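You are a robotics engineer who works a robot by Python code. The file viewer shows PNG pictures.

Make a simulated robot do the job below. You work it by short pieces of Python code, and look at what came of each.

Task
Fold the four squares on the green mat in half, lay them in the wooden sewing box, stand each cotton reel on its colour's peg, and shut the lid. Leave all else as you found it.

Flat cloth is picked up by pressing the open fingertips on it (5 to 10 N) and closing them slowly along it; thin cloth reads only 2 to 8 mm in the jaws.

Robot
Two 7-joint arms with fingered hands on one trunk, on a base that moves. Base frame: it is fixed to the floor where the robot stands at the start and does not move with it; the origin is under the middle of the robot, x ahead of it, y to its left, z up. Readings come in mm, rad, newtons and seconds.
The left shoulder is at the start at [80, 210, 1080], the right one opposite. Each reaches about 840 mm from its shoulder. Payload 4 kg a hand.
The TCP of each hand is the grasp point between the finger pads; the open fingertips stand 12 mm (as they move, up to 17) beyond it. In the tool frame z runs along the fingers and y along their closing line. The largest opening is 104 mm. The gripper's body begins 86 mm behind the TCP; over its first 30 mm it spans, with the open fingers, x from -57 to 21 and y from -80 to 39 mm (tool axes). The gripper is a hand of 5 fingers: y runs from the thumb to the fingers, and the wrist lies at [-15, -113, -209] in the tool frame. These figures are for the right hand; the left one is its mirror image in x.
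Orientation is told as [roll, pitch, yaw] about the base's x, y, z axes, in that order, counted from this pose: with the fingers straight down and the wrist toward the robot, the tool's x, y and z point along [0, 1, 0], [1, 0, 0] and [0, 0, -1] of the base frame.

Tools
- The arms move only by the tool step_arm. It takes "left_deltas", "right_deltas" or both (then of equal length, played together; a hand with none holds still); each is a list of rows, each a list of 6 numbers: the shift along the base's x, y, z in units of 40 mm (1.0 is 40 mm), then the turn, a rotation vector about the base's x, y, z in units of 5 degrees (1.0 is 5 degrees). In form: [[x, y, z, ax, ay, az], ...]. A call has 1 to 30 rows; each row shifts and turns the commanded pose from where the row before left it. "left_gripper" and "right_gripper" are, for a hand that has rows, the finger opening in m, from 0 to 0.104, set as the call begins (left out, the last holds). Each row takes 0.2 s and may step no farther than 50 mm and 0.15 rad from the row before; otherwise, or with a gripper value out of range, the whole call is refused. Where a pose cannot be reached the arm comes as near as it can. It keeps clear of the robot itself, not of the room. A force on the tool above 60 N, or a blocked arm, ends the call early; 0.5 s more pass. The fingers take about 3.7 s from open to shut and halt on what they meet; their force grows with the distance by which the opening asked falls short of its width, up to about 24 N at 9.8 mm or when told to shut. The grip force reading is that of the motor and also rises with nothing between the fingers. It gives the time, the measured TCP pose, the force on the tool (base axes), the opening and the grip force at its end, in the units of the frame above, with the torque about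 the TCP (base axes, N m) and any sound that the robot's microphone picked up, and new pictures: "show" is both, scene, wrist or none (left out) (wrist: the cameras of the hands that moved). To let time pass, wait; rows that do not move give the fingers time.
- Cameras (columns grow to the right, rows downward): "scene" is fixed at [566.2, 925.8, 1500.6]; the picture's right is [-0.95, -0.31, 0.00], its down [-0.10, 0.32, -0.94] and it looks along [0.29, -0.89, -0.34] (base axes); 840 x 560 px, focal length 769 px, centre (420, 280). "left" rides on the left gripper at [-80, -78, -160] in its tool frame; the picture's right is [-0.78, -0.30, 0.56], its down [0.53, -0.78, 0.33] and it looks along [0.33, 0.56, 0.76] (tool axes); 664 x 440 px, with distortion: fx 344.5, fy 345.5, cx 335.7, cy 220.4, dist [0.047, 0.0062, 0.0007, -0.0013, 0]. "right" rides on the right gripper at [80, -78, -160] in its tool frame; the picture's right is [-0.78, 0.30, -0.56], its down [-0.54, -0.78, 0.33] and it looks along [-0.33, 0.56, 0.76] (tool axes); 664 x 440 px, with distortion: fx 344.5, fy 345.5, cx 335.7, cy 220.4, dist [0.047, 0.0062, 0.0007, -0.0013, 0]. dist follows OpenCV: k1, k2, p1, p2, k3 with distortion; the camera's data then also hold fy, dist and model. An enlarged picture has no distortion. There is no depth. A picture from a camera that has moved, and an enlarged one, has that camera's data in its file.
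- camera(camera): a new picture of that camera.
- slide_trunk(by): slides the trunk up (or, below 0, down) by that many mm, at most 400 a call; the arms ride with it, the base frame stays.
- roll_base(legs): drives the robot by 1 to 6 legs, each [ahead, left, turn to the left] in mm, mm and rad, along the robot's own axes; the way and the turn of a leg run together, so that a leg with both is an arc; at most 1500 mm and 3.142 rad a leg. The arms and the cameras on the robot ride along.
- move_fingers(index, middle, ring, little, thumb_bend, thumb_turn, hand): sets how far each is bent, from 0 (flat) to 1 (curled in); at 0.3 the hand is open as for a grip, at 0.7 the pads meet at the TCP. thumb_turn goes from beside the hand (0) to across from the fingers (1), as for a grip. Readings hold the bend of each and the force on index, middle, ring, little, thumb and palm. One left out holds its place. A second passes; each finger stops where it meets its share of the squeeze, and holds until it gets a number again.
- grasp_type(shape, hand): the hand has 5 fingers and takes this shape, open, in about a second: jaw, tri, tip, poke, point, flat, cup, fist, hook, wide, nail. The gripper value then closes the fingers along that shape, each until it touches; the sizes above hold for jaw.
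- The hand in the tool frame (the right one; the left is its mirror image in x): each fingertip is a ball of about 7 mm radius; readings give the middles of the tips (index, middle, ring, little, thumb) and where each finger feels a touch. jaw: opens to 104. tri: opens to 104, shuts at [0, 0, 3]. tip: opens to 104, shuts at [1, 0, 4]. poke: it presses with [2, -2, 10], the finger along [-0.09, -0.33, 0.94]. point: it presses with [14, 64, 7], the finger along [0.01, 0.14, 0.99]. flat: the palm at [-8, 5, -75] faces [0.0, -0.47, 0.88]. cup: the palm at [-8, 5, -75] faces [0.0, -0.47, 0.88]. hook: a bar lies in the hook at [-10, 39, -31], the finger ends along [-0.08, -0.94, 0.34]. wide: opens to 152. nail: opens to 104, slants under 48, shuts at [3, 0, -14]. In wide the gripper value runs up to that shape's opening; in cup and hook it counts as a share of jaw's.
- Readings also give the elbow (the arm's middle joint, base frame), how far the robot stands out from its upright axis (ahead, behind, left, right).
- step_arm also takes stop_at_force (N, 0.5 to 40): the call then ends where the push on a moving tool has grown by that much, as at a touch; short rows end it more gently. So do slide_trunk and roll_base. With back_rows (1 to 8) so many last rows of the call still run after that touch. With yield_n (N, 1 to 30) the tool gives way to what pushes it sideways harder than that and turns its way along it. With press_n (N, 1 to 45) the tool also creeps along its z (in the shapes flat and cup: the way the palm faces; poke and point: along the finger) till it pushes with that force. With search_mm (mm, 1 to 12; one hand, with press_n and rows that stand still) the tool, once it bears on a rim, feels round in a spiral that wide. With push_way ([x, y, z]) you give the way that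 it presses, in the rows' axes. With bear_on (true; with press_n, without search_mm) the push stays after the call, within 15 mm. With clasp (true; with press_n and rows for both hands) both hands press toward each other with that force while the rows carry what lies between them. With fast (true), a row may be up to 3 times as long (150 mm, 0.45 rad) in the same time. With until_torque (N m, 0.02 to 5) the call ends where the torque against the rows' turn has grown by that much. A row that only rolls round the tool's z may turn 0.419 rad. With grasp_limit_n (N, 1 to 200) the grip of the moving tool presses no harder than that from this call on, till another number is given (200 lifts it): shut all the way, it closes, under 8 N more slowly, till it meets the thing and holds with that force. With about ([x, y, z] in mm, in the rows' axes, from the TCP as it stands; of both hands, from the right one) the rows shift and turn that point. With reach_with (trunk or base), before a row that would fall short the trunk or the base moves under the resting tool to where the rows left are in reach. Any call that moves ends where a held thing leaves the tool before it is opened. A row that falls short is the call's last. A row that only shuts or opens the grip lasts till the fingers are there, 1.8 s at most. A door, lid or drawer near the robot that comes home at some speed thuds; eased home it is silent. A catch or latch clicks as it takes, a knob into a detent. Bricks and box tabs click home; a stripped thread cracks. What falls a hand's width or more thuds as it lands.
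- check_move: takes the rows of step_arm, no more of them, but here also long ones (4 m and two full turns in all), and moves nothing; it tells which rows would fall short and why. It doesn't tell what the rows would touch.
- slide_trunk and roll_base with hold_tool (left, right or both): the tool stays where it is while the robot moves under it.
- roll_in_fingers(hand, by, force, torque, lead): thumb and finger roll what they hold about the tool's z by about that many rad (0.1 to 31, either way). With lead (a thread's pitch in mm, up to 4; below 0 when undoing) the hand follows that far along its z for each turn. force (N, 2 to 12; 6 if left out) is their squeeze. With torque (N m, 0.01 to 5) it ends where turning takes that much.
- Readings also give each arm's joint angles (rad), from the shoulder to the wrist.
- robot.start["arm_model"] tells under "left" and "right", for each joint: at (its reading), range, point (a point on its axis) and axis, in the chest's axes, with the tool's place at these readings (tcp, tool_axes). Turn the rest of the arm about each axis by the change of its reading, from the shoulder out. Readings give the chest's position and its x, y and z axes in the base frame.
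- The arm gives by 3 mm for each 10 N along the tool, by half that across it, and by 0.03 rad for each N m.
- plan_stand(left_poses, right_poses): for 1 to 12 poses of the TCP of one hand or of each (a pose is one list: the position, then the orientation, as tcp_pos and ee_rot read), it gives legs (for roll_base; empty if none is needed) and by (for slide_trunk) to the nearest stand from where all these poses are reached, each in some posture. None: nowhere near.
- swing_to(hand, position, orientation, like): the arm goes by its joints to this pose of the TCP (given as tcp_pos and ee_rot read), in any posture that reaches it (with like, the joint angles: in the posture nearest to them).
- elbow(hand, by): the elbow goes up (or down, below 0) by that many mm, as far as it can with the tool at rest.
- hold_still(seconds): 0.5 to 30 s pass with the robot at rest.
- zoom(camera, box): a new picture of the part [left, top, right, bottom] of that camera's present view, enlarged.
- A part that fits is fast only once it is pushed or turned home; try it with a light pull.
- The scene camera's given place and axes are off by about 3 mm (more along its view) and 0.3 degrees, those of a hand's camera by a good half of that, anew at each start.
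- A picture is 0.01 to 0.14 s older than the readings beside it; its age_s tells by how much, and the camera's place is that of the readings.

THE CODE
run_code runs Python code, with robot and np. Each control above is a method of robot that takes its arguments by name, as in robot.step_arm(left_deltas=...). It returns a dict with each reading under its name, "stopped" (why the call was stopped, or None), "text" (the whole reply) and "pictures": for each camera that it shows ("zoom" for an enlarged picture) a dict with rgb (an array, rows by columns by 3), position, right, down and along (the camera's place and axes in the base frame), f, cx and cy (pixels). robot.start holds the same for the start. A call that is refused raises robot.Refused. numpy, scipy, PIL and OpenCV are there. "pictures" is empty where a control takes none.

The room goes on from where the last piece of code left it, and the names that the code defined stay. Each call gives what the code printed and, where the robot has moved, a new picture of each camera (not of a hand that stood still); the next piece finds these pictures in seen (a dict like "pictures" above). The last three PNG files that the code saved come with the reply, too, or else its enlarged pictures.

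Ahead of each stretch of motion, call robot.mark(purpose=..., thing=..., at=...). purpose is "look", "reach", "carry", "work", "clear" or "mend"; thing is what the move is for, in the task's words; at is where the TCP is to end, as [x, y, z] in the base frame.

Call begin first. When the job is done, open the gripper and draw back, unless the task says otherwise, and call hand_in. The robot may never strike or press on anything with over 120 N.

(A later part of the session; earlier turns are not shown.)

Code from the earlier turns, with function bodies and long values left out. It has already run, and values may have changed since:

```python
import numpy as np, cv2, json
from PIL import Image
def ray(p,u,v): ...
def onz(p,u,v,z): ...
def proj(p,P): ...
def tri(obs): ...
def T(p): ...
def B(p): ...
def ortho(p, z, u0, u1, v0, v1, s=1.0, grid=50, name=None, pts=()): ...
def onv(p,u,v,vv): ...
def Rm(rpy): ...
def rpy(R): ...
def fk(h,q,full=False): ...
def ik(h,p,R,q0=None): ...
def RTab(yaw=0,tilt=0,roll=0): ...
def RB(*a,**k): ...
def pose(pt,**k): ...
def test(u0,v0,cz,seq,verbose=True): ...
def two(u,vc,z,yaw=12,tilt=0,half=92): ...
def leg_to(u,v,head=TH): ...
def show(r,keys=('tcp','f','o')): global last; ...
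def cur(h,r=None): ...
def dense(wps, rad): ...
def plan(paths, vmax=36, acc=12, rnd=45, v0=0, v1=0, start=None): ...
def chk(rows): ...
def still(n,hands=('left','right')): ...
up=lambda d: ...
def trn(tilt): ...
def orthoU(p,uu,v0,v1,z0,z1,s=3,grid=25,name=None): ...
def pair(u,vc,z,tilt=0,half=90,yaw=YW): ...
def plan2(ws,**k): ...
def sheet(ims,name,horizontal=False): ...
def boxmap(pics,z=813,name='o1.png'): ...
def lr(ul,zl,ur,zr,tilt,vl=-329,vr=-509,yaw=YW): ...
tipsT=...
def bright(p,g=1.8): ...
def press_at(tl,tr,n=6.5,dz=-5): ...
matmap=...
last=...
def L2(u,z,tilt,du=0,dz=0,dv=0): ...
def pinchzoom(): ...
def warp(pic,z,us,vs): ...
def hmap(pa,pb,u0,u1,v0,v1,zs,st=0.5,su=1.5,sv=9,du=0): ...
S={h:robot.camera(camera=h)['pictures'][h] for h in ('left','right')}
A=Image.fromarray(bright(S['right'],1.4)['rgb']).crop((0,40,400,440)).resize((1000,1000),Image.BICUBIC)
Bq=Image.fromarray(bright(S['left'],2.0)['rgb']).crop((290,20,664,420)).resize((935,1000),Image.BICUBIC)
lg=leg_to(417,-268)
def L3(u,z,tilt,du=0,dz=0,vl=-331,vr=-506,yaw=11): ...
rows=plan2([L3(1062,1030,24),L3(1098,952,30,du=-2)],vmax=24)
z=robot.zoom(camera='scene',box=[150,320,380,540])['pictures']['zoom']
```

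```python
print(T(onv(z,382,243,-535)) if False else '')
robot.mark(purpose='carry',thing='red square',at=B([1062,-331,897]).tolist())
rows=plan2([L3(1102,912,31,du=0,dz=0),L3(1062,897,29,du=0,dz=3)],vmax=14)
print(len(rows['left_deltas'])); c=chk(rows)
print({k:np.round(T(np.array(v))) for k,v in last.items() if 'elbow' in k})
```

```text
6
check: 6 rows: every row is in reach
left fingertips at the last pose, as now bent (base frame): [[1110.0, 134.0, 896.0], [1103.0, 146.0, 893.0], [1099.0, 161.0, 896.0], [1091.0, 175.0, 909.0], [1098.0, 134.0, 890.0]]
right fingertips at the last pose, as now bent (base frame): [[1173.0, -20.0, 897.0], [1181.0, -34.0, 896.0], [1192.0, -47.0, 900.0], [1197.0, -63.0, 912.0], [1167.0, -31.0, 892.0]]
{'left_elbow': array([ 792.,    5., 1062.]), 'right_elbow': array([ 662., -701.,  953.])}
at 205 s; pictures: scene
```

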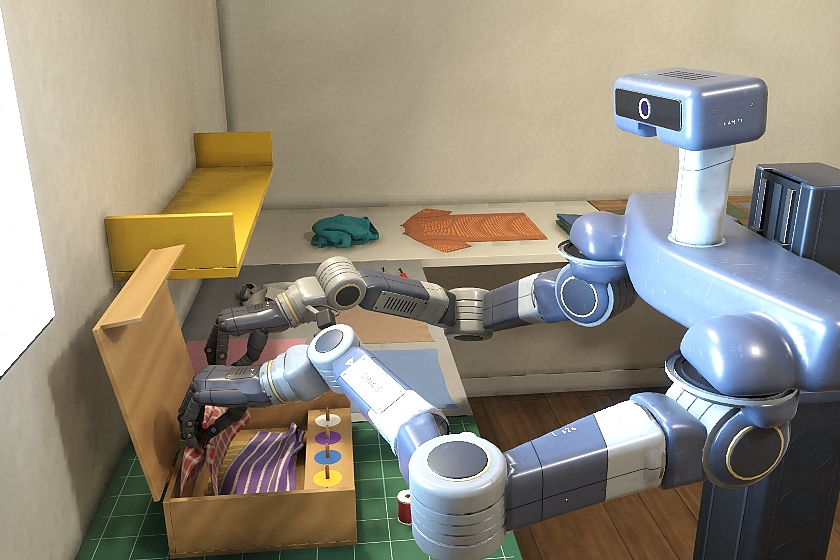

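```python
r=show(robot.step_arm(**rows))
print({k:np.round(T(np.array(v))) for k,v in last.items() if 'elbow' in k})
z=robot.zoom(camera='scene',box=[150,340,380,540])['pictures']['zoom']
```

```text
t 207.7 stopped: None
  left T [1062.4 -330.9  898. ] roll/tilt/yaw [ -0.1  29.  -10.8] F [-0.2 -0.6 -1.5] open 0.0 grip 17.9 ff [0.1, 0.1, 0.0, 0.0, 0.0, 0.1]
  right T [1061.8 -506.   900. ] roll/tilt/yaw [-0.1 29.  11.1] F [ 1.3  1.  -0.8] open 0.0 grip 17.7 ff [0.1, 0.1, 0.0, 0.0, 0.1, 0.1]
  base T [ 422.  -270.7] head 24.12 chest z 1079.8
{'left_elbow': array([ 787.,   13., 1033.]), 'right_elbow': array([ 626., -699.,  915.])}
at 208 s; pictures: scene, right, left, 304_zoom.png
```

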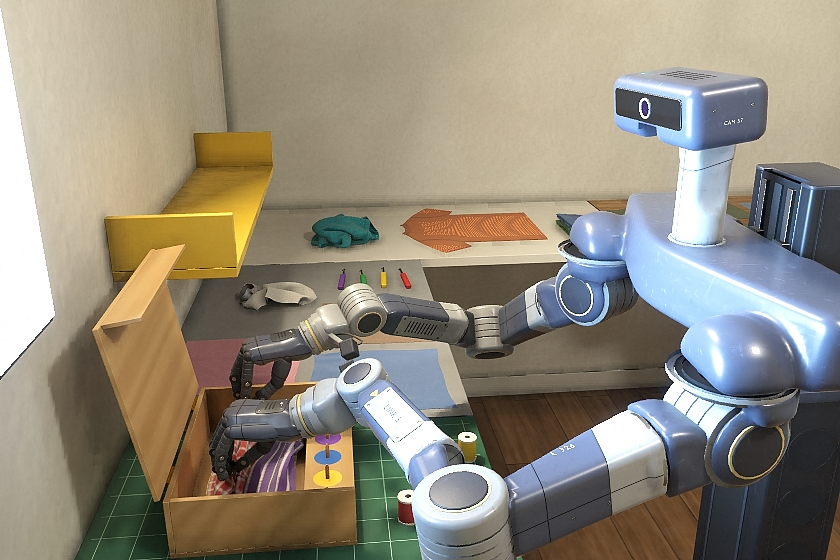

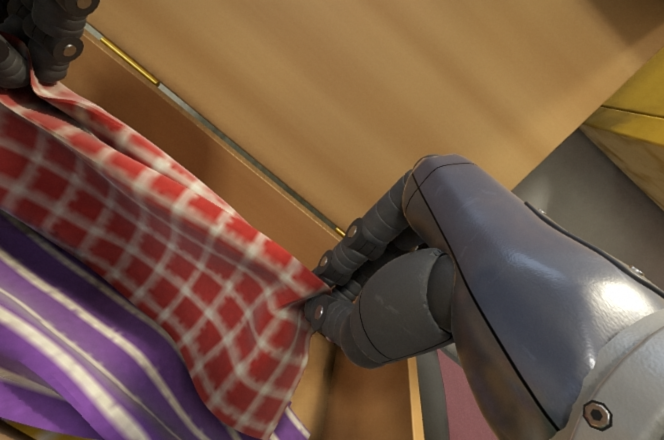

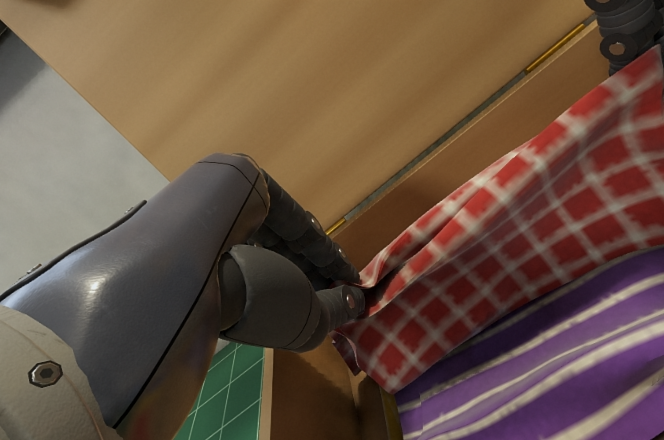

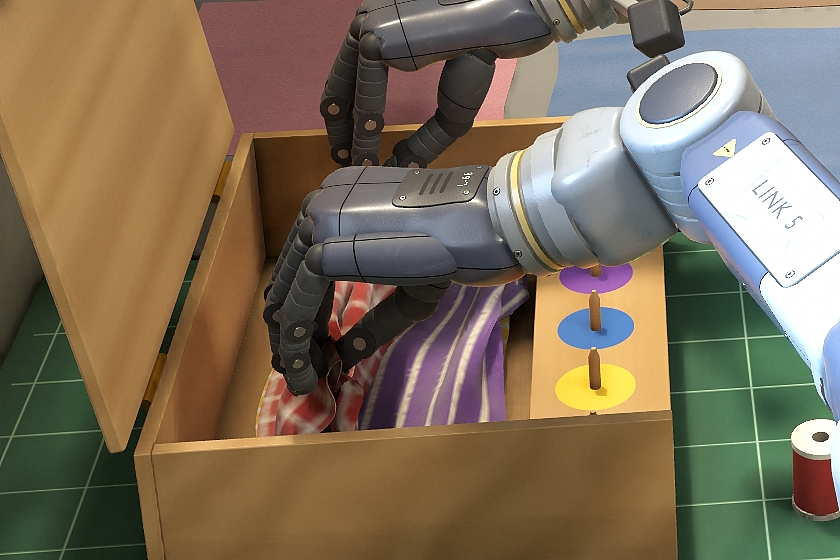

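```python
S={h:robot.camera(camera=h)['pictures'][h] for h in ('left','right')}
for px in [(60,260),(100,285),(170,330),(190,372),(205,400),(230,425),(265,437)]:
    print(px,[np.round(T(onz(S['right'],*px,z))) for z in (818,826,834)])
for px in [(390,392),(440,350),(530,295),(640,252)]:
    print(px,[np.round(T(onz(S['left'],*px,z))) for z in (818,826)])
Image.fromarray(bright(S['right'],1.4)['rgb']).crop((0,140,400,440)).resize((1200,900),Image.BICUBIC).save('a.png')
```

```text
(60, 260) [array([1048., -386.,  818.]), array([1041., -389.,  826.]), array([1035., -392.,  834.])]
(100, 285) [array([1048., -410.,  818.]), array([1042., -412.,  826.]), array([1036., -414.,  834.])]
(170, 330) [array([1049., -455.,  818.]), array([1042., -455.,  826.]), array([1036., -455.,  834.])]
(190, 372) [array([1034., -478.,  818.]), array([1029., -477.,  826.]), array([1023., -476.,  834.])]
(205, 400) [array([1026., -493.,  818.]), array([1021., -491.,  826.]), array([1015., -489.,  834.])]
(230, 425) [array([1022., -511.,  818.]), array([1017., -509.,  826.]), array([1012., -506.,  834.])]
(265, 437) [array([1027., -533.,  818.]), array([1022., -530.,  826.]), array([1017., -526.,  834.])]
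(390, 392) [array([1056., -303.,  818.]), array([1049., -307.,  826.])]
(440, 350) [array([1061., -345.,  818.]), array([1054., -346.,  826.])]
(530, 295) [array([1057., -407.,  818.]), array([1050., -406.,  826.])]
(640, 252) [array([1043., -461.,  818.]), array([1037., -457.,  826.])]
at 208 s; pictures: a.png
```

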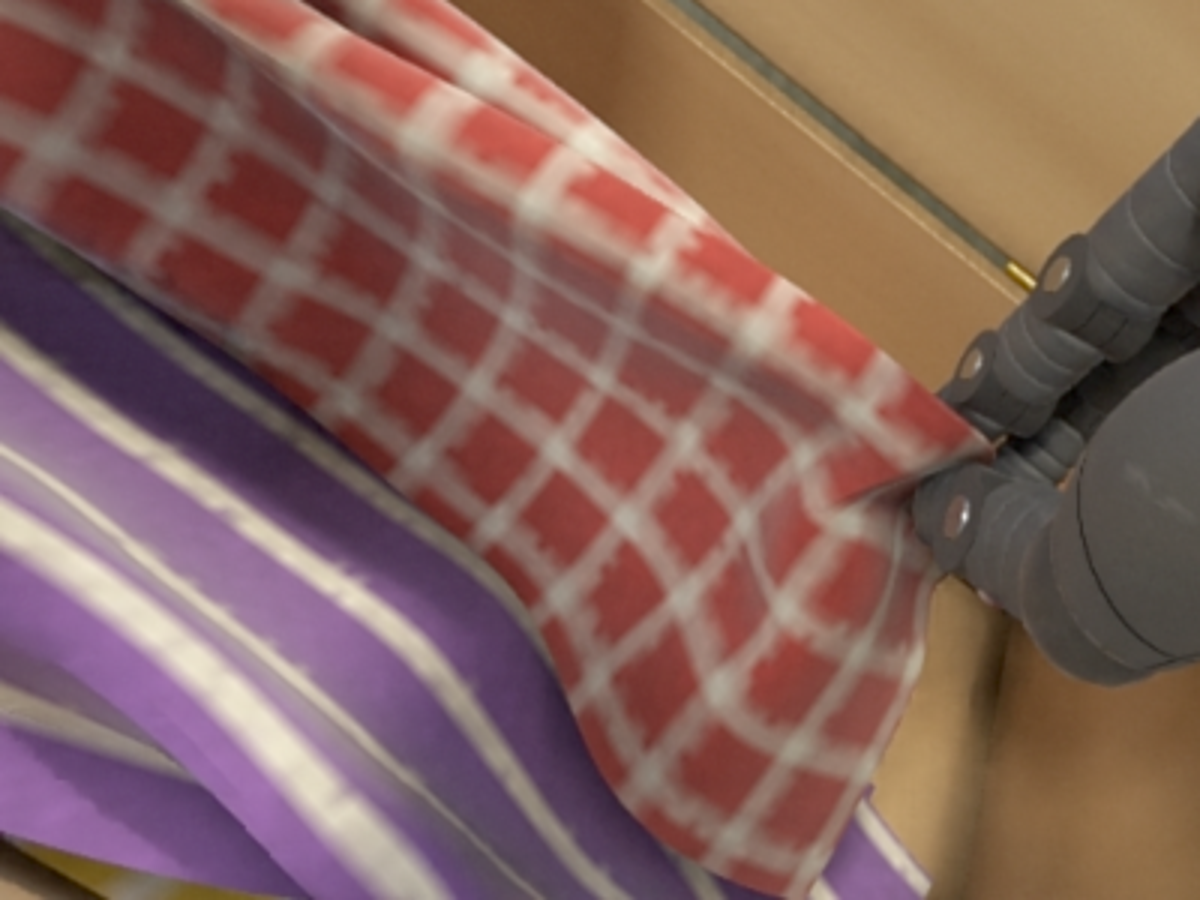

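```python
robot.mark(purpose='mend',thing='red square',at=B([968,-331,966]).tolist())
rows=plan2([L3(1030,955,20),L3(968,968,6)],vmax=22)
print(len(rows['left_deltas'])); c=chk(rows)
r=show(robot.step_arm(**rows))
print({k:np.round(T(np.array(v))) for k,v in last.items() if 'elbow' in k})
z=robot.zoom(camera='scene',box=[190,340,400,530])['pictures']['zoom']
```

```text
8
check: 8 rows: every row is in reach
left fingertips at the last pose, as now bent (base frame): [[1023.0, 95.0, 964.0], [1015.0, 107.0, 964.0], [1012.0, 122.0, 966.0], [1010.0, 137.0, 979.0], [1010.0, 94.0, 963.0]]
right fingertips at the last pose, as now bent (base frame): [[1087.0, -60.0, 965.0], [1095.0, -73.0, 965.0], [1107.0, -86.0, 967.0], [1115.0, -99.0, 981.0], [1079.0, -71.0, 965.0]]
t 209.8 stopped: None
  left T [ 967.4 -331.9  967.5] roll/tilt/yaw [  0.    5.9 -11.2] F [ 0.6  0.7 -1.9] open 0.0 grip 18.5 ff [0.0, 0.1, 0.0, 0.0, 0.0, 0.0]
  right T [ 967.5 -506.1  969. ] roll/tilt/yaw [ 0.2  6.  10.9] F [0.8 3.5 0.1] open 0.0 grip 18.0 ff [0.0, 0.0, 0.1, 0.0, 0.1, 0.0]
  base T [ 422.  -270.7] head 24.12 chest z 1078.8
{'left_elbow': array([ 793.,   -0., 1097.]), 'right_elbow': array([ 655., -729., 1009.])}
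at 210 s; pictures: scene, right, left, 310_zoom.png
```

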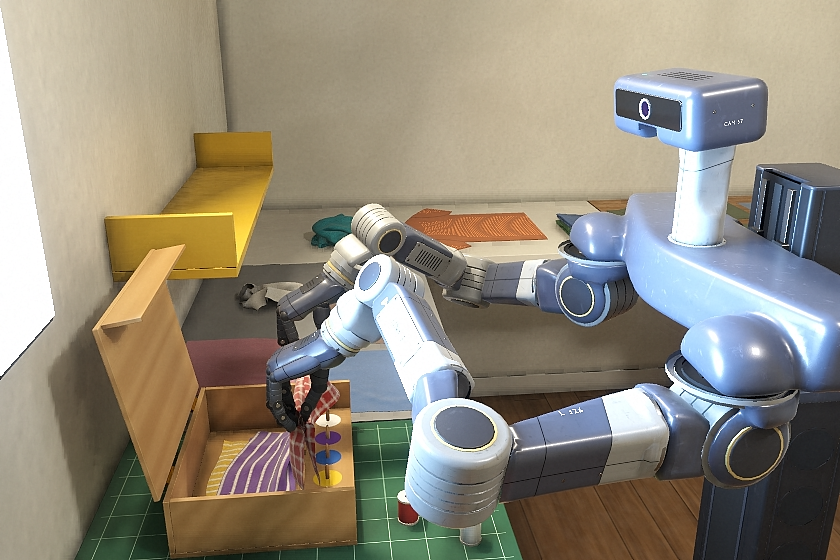

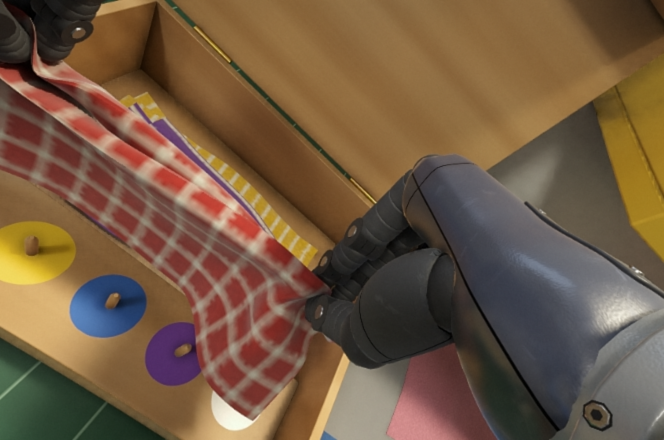

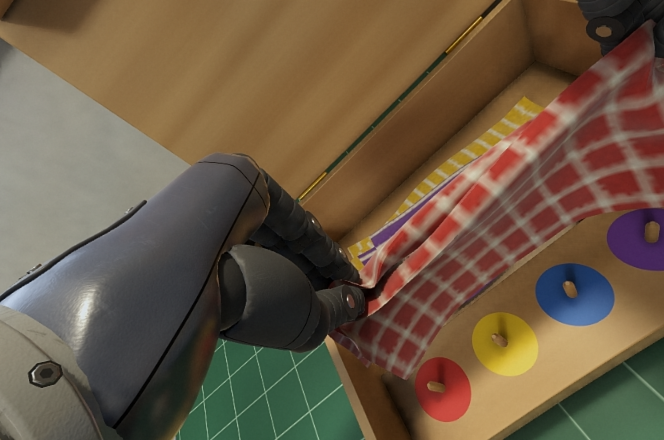

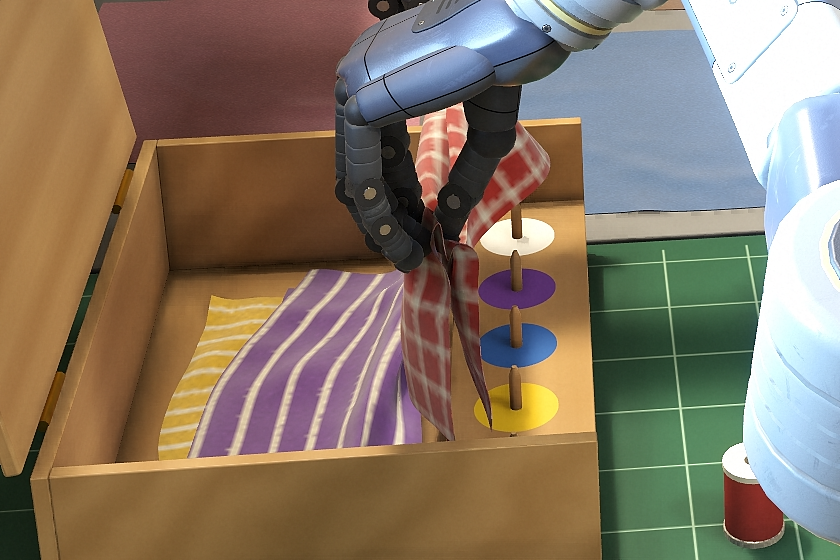

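```python
robot.mark(purpose='carry',thing='red square',at=B([1086,-331,843]).tolist())
rows=plan2([L3(973,934,7),L3(1012,906,12),L3(1056,876,17),L3(1086,844,20,du=-2)],vmax=15)
print(len(rows['left_deltas'])); c=chk(rows)
r=show(robot.step_arm(**rows))
print({k:np.round(T(np.array(v))) for k,v in last.items() if 'elbow' in k})
for h in ('left','right'): print(np.round(tipsT(h)))
z=robot.zoom(camera='scene',box=[160,350,380,530])['pictures']['zoom']
```

```text
13
check: 13 rows: every row is in reach
left fingertips at the last pose, as now bent (base frame): [[1132.0, 145.0, 841.0], [1124.0, 157.0, 840.0], [1120.0, 172.0, 843.0], [1114.0, 186.0, 856.0], [1119.0, 144.0, 838.0]]
right fingertips at the last pose, as now bent (base frame): [[1195.0, -10.0, 840.0], [1202.0, -25.0, 840.0], [1213.0, -38.0, 843.0], [1219.0, -52.0, 855.0], [1187.0, -22.0, 837.0]]
t 213.2 stopped: None
  left T [1086.5 -330.5  844.1] roll/tilt/yaw [  0.2  19.9 -11.1] F [ 0.2 -0.6 -1.8] open 0.0 grip 18.2 ff [0.0, 0.0, 0.0, 0.0, 0.1, 0.0]
  right T [1084.2 -505.8  842.8] roll/tilt/yaw [-0.4 19.9 11.2] F [ 0.6  2.1 -3.1] open 0.0 grip 18.1 ff [0.0, 0.1, 0.1, 0.0, 0.1, 0.0]
  base T [ 422.  -270.7] head 24.12 chest z 1078.9
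{'left_elbow': array([ 789.,   -6., 1022.]), 'right_elbow': array([ 653., -690.,  926.])}
[[1091. -334.  842.]
 [1089. -320.  840.]
 [1092. -304.  843.]
 [1093. -289.  856.]
 [1080. -329.  838.]]
[[1083. -501.  840.]
 [1085. -517.  840.]
 [1090. -533.  842.]
 [1089. -549.  856.]
 [1073. -508.  837.]]
at 213 s; pictures: scene, right, left, 314_zoom.png
```

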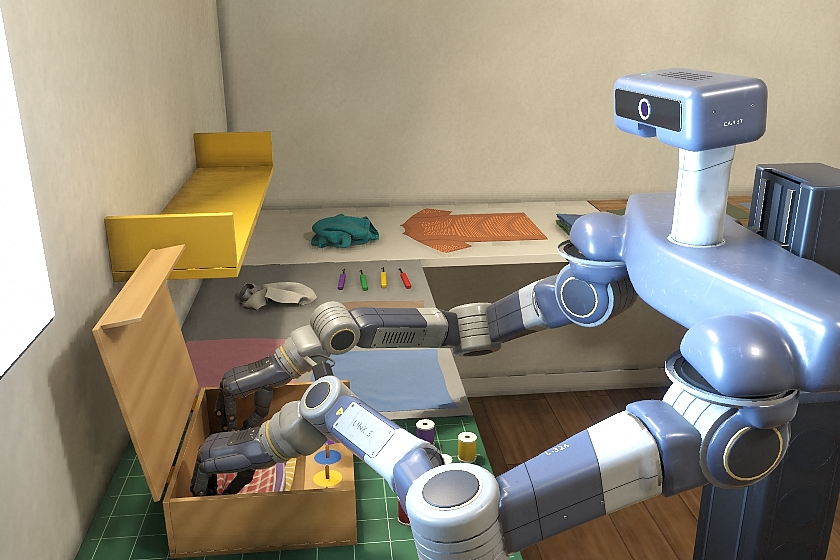

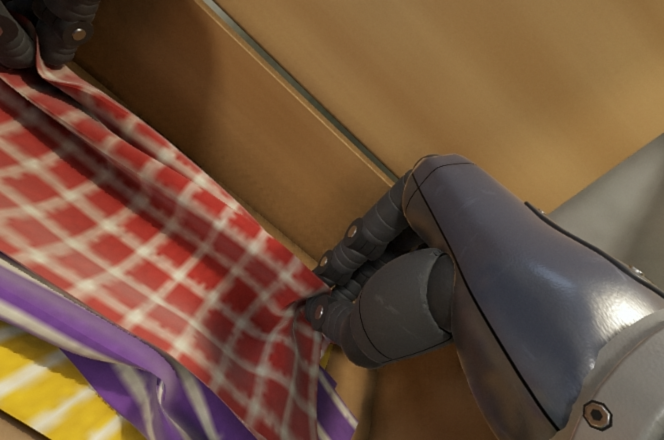

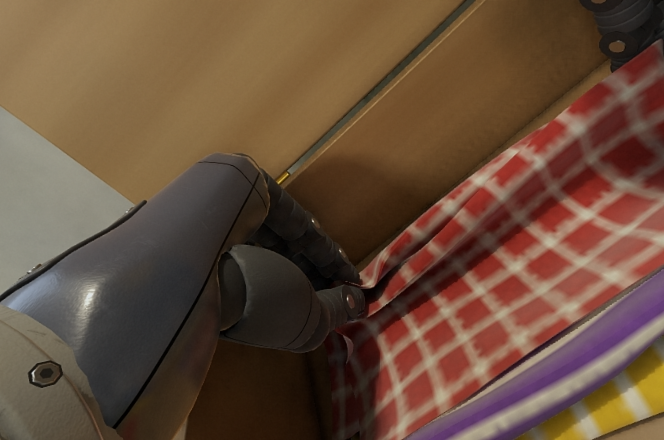

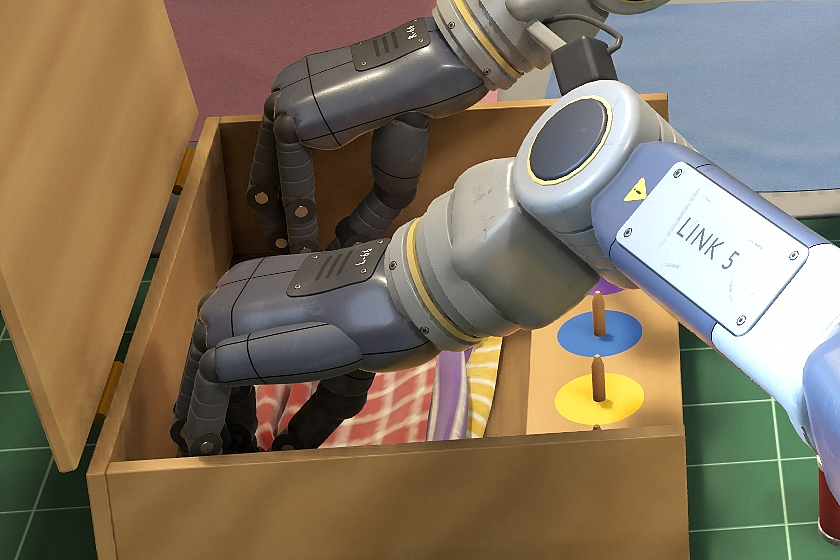

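```python
S={h:robot.camera(camera=h)['pictures'][h] for h in ('left','right')}
boxmap([S['left'],S['right']],825)
z=robot.zoom(camera='scene',box=[220,430,340,510])['pictures']['zoom']
Image.fromarray(z['rgb']).save('z.png')
```

```text
at 213 s; pictures: o1.png, z.png
```

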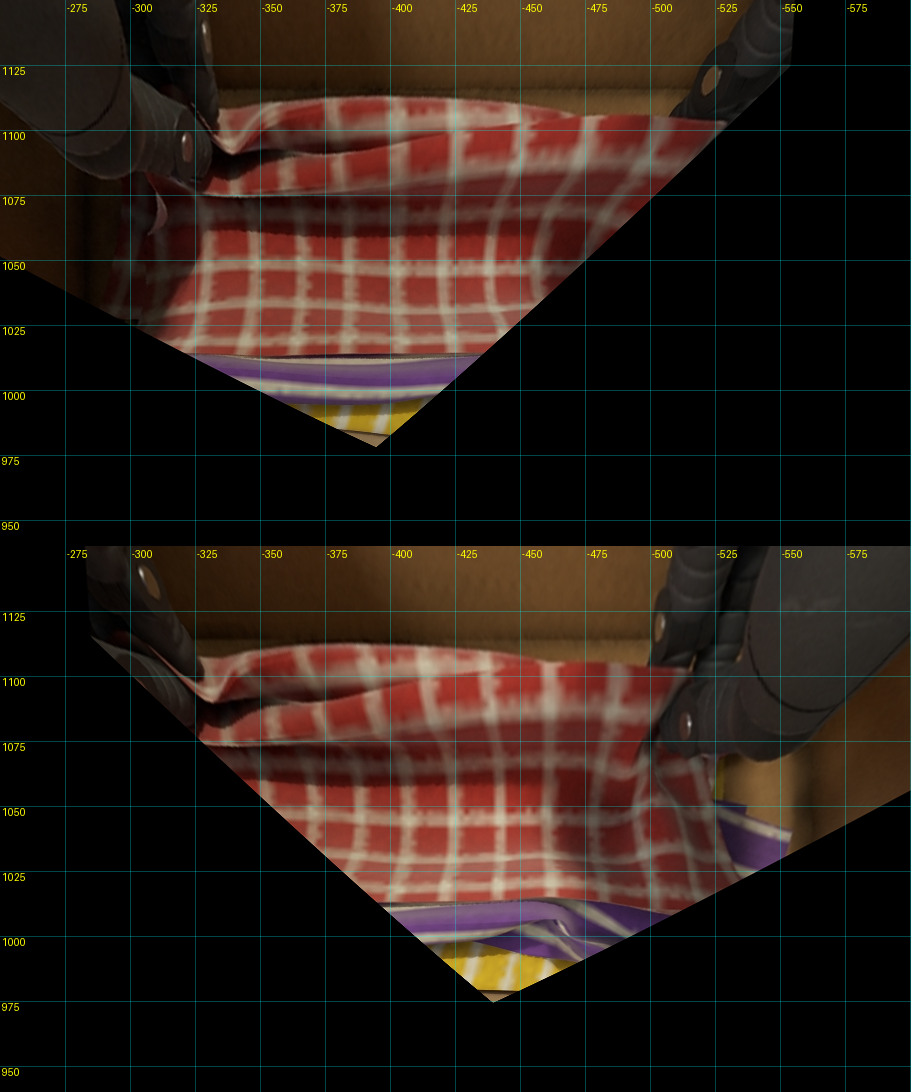

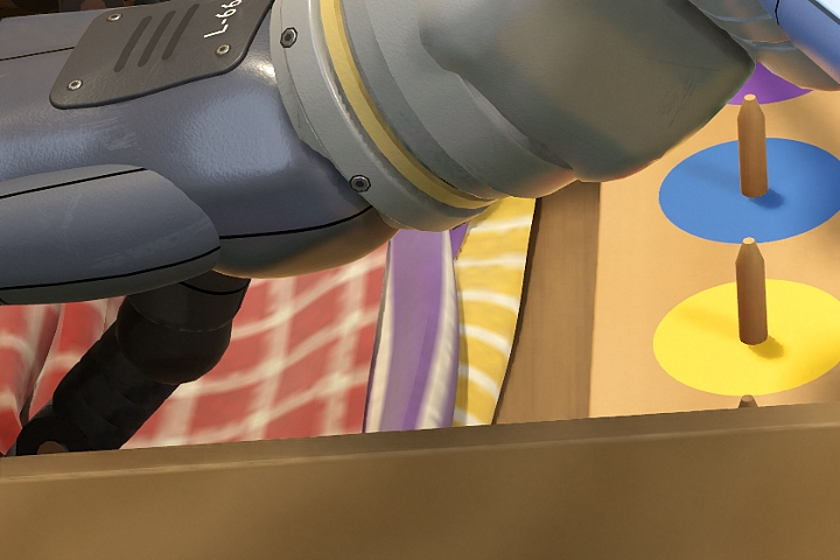

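```python
robot.mark(purpose='clear',thing='red square',at=B([1085,-331,960]).tolist())
d=[up([2,0,-1.5]),up([2.5,0,-1]),up([2.5,0,0]),up([1,0,0]),[0]*6,[0]*6]
r=show(robot.step_arm(left_deltas=d,right_deltas=d,left_gripper=0.026,right_gripper=0.026,show='wrist'))
for h in ('left','right'): print(np.round(tipsT(h)))
pinchzoom()
```

```text
t 215.0 stopped: None
  left T [1093.5 -331.   840.8] roll/tilt/yaw [  0.1  20.  -11.1] F [-3.3 -0.3 -1.4] open 28.6 grip 0.1 ff [0.0, 2.2, 0.1, 0.0, 0.0, 0.0]
  right T [1092.2 -505.9  840.7] roll/tilt/yaw [-0.3 19.9 11.1] F [ 0.4  2.3 -2.4] open 26.3 grip 0.1 ff [0.1, 0.1, 0.1, 0.1, 0.0, 0.0]
  base T [ 422.  -270.7] head 24.12 chest z 1078.9
[[1112. -341.  845.]
 [1117. -324.  844.]
 [1117. -308.  848.]
 [1118. -293.  861.]
 [1076. -327.  830.]]
[[1110. -496.  844.]
 [1115. -513.  843.]
 [1118. -529.  847.]
 [1117. -545.  861.]
 [1074. -509.  831.]]
at 215 s; pictures: scene, right, left, z.png
```

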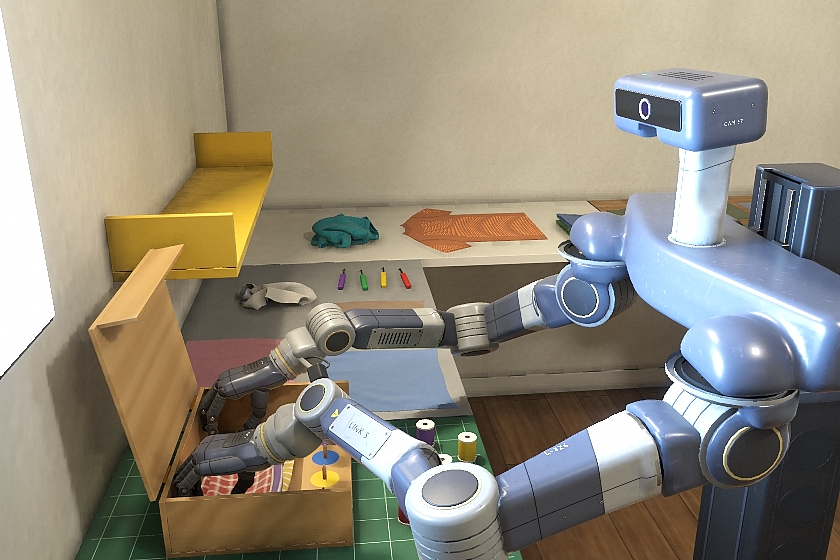

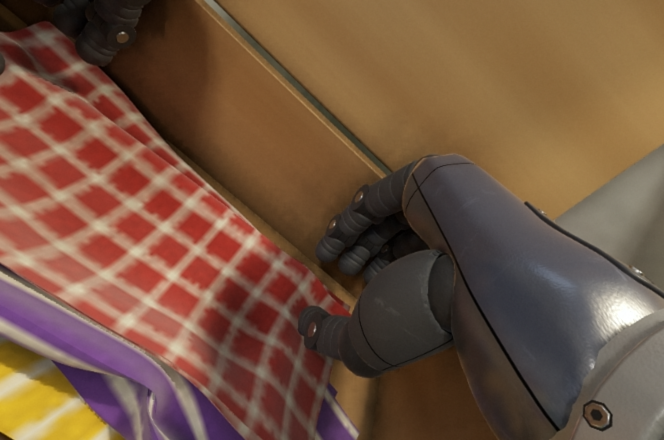

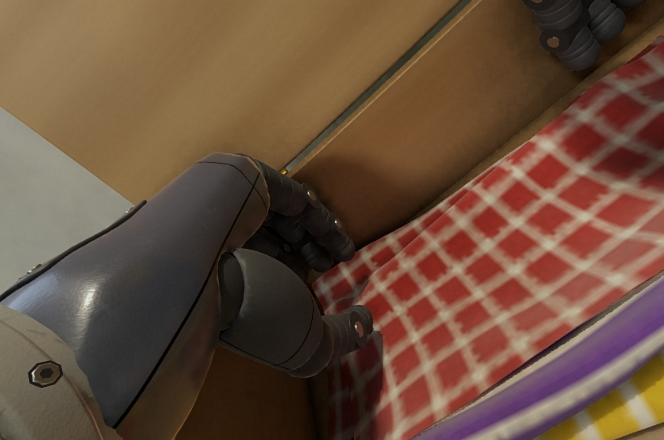

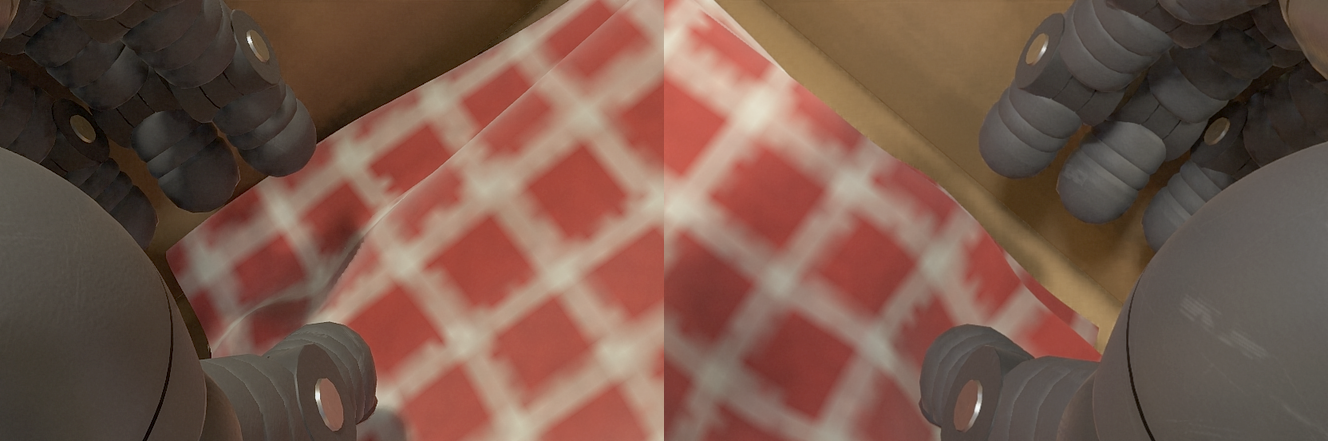

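```python
robot.mark(purpose='clear',thing='red square',at=B([1040,-320,965]).tolist())
rows=plan2([L3(1086,865,20,du=-1),L3(1070,925,16),L3(1045,968,8,vl=-325,vr=-508)],vmax=24)
print(len(rows['left_deltas'])); c=chk(rows)
r=show(robot.step_arm(**rows))
S={h:robot.camera(camera=h)['pictures'][h] for h in ('left','right')}
boxmap([S['left'],S['right']],822)
z=robot.zoom(camera='scene',box=[170,390,360,520])['pictures']['zoom']
Image.fromarray(z['rgb']).save('z.png')
```

```text
8
check: 8 rows: every row is in reach
left fingertips at the last pose, as now bent (base frame): [[1108.0, 133.0, 967.0], [1107.0, 151.0, 968.0], [1099.0, 166.0, 971.0], [1096.0, 180.0, 984.0], [1067.0, 130.0, 963.0]]
right fingertips at the last pose, as now bent (base frame): [[1175.0, -17.0, 967.0], [1185.0, -31.0, 967.0], [1195.0, -44.0, 970.0], [1204.0, -56.0, 984.0], [1145.0, -45.0, 962.0]]
t 217.2 stopped: None
  left T [1045.7 -325.2  969. ] roll/tilt/yaw [ -0.1   8.1 -10.9] F [ 0.4 -0.5 -0.5] open 28.0 grip 0.1 ff [0.0, 0.0, 0.0, 0.1, 0.0, 0.0]
  right T [1045.6 -508.2  968.2] roll/tilt/yaw [-0.1  8.2 10.9] F [-1.4  2.  -0.3] open 26.0 grip 0.0 ff [0.0, 0.0, 0.0, 0.0, 0.1, 0.0]
  base T [ 421.9 -270.7] head 24.12 chest z 1078.9
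at 217 s; pictures: scene, right, left, o1.png, z.png
```

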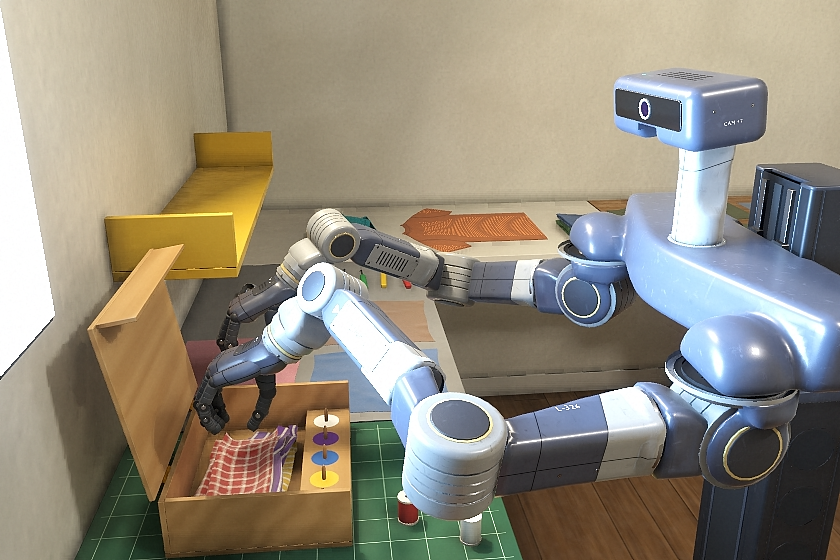

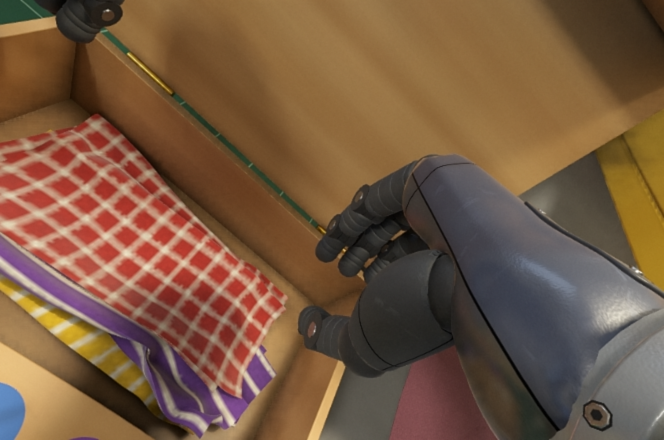

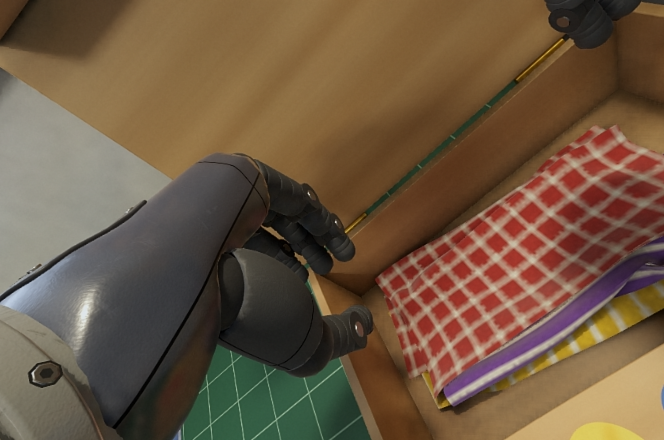

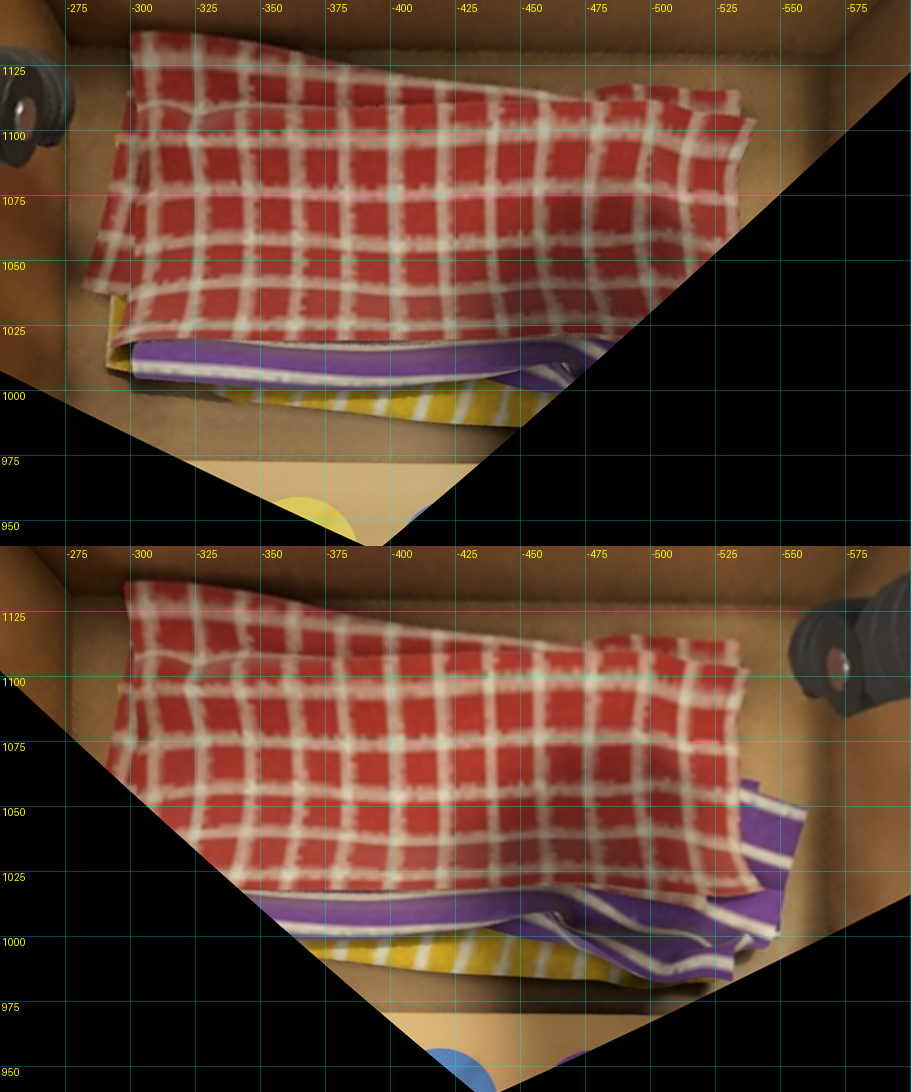

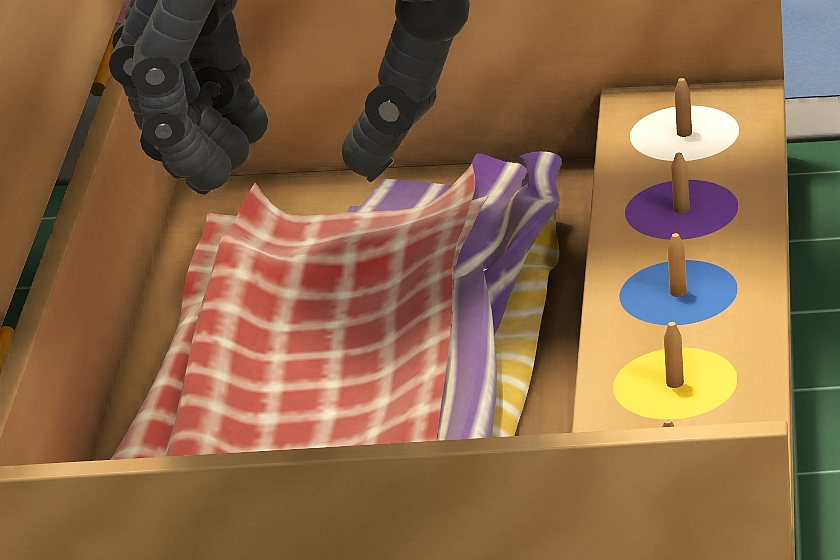

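```python
robot.mark(purpose='reach',thing='blue square',at=B([1045,-15,968]).tolist())
lg=leg_to(420,40); print(lg)
r=show(robot.roll_base(legs=[lg]))
S={h:robot.camera(camera=h)['pictures'][h] for h in ('left','right')}
sheet([ortho(S[h],803,940,1270,-20,400,s=1.8,grid=25) for h in ('left','right')],'o1.png',True)
```

```text
[-2.367090230003826, 310.69036565669296, 0.0031150082346221297]
t 219.4 stopped: None
  left T [1044.9  -16.4  969.1] roll/tilt/yaw [  0.2   8.1 -10.7] F [ 0.5 -0.9 -2. ] open 28.0 grip 0.1 ff [0.1, 0.0, 0.0, 0.0, 0.0, 0.1]
  right T [1045.  -199.7  967.9] roll/tilt/yaw [ 0.   8.3 11.1] F [0.6 2.  0.1] open 26.0 grip 0.1 ff [0.0, 0.0, 0.1, 0.0, 0.0, 0.0]
  base T [419.   36.5] head 24.18 chest z 1078.9
at 219 s; pictures: scene, right, left, o1.png
```

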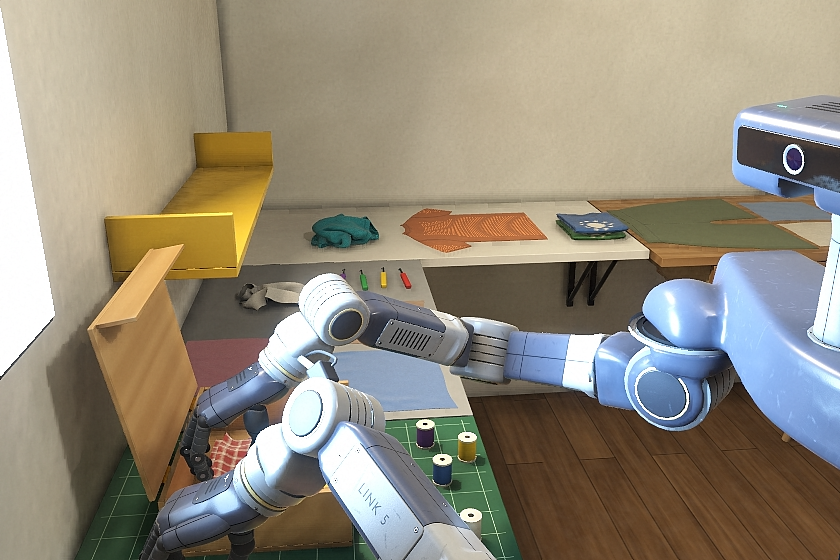

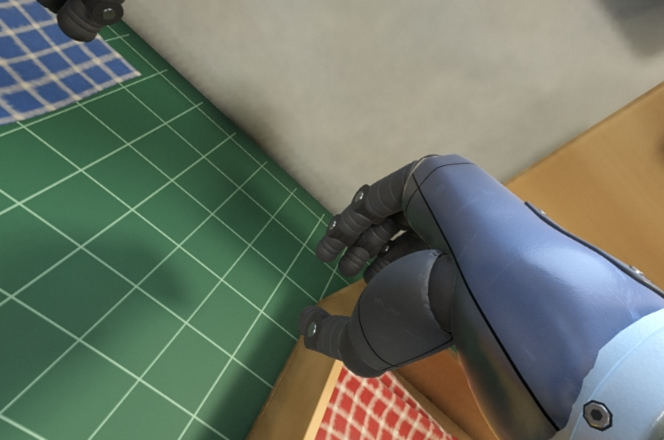

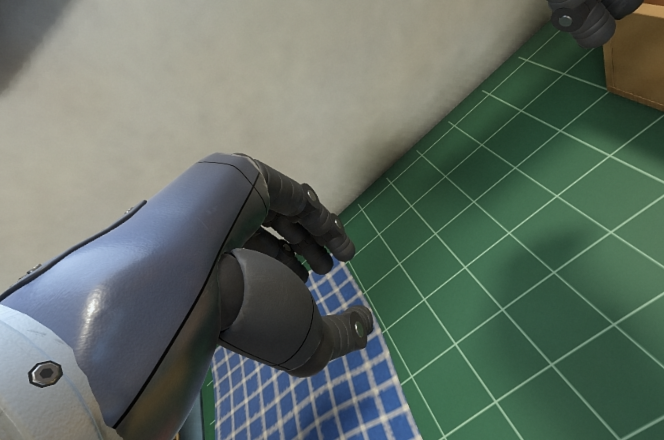

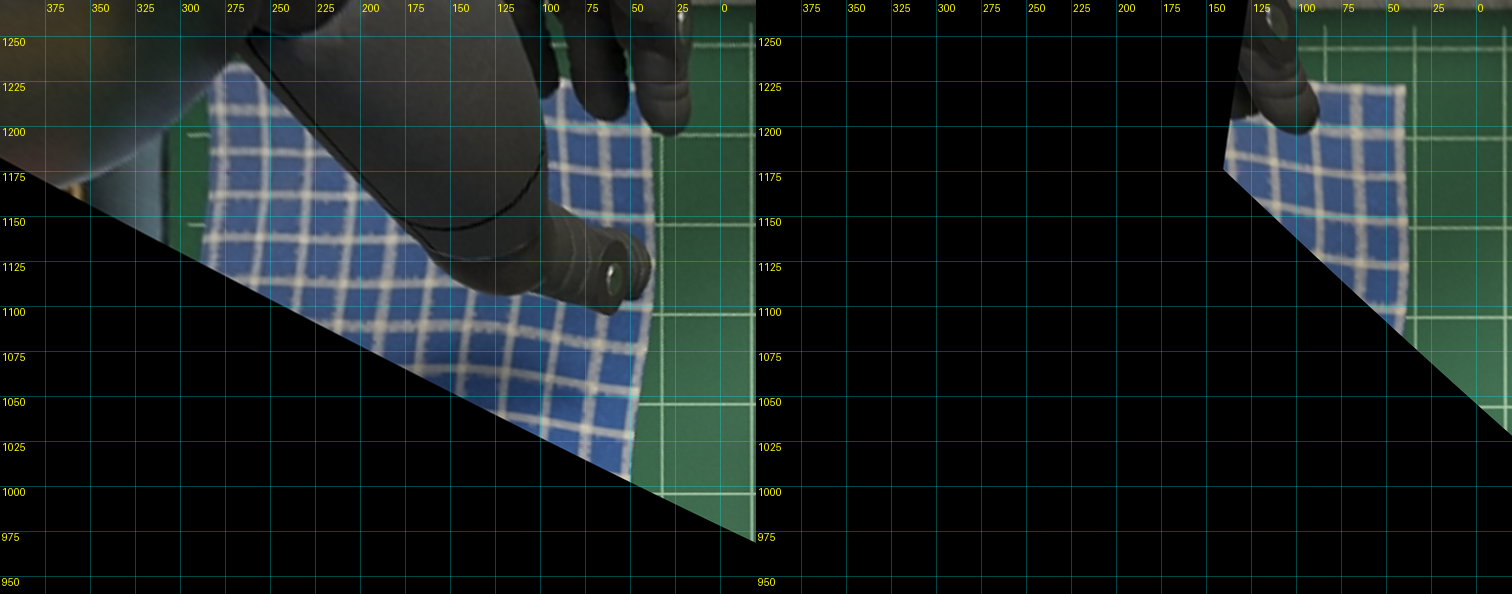

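```python
robot.mark(purpose='reach',thing='blue square',at=B([1112,254,812]).tolist())
S0=dict(S)
wl=[([1085,130,945],RTab(yaw=-10,tilt=4)),([1106,232,880],RTab(yaw=-10,tilt=0.6))]
wr=[([1080,-52,945],RTab(yaw=10,tilt=4)),([1099,50,880],RTab(yaw=10,tilt=0.6))]
rows=plan({'left':wl,'right':wr},vmax=32)
print(len(rows['left_deltas'])); c=chk(rows)
r=show(robot.step_arm(**rows,left_gripper=0.086,right_gripper=0.086))
print({k:np.round(T(np.array(v))) for k,v in last.items() if 'elbow' in k})
S={h:robot.camera(camera=h)['pictures'][h] for h in ('left','right')}
matmap(S,970,1260,10,320)
```

```text
11
check: 11 rows: every row is in reach
left fingertips at the last pose, as now bent (base frame): [[933.0, 667.0, 876.0], [929.0, 684.0, 876.0], [925.0, 700.0, 880.0], [922.0, 714.0, 893.0], [891.0, 663.0, 876.0]]
right fingertips at the last pose, as now bent (base frame): [[994.0, 515.0, 876.0], [1003.0, 501.0, 877.0], [1014.0, 488.0, 880.0], [1024.0, 477.0, 894.0], [963.0, 487.0, 877.0]]
t 222.8 stopped: None
  left T [1105.6  233.1  880.1] roll/tilt/yaw [ -0.1   0.8 -10. ] F [ 1.4 -0.5 -0.5] open 86.0 grip 0.0 ff [0.0, 0.1, 0.0, 0.1, 0.1, 0.1]
  right T [1098.9   51.3  880.6] roll/tilt/yaw [-0.1  0.6 10.2] F [ 1.5  1.1 -1.2] open 87.6 grip 0.1 ff [0.1, 0.0, 0.0, 0.0, 0.0, 0.1]
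  base T [418.9  37.1] head 24.18 chest z 1079.2
{'left_elbow': array([ 737.,  423., 1039.]), 'right_elbow': array([ 792., -209., 1033.])}
at 223 s; pictures: scene, right, left, o1.png
```

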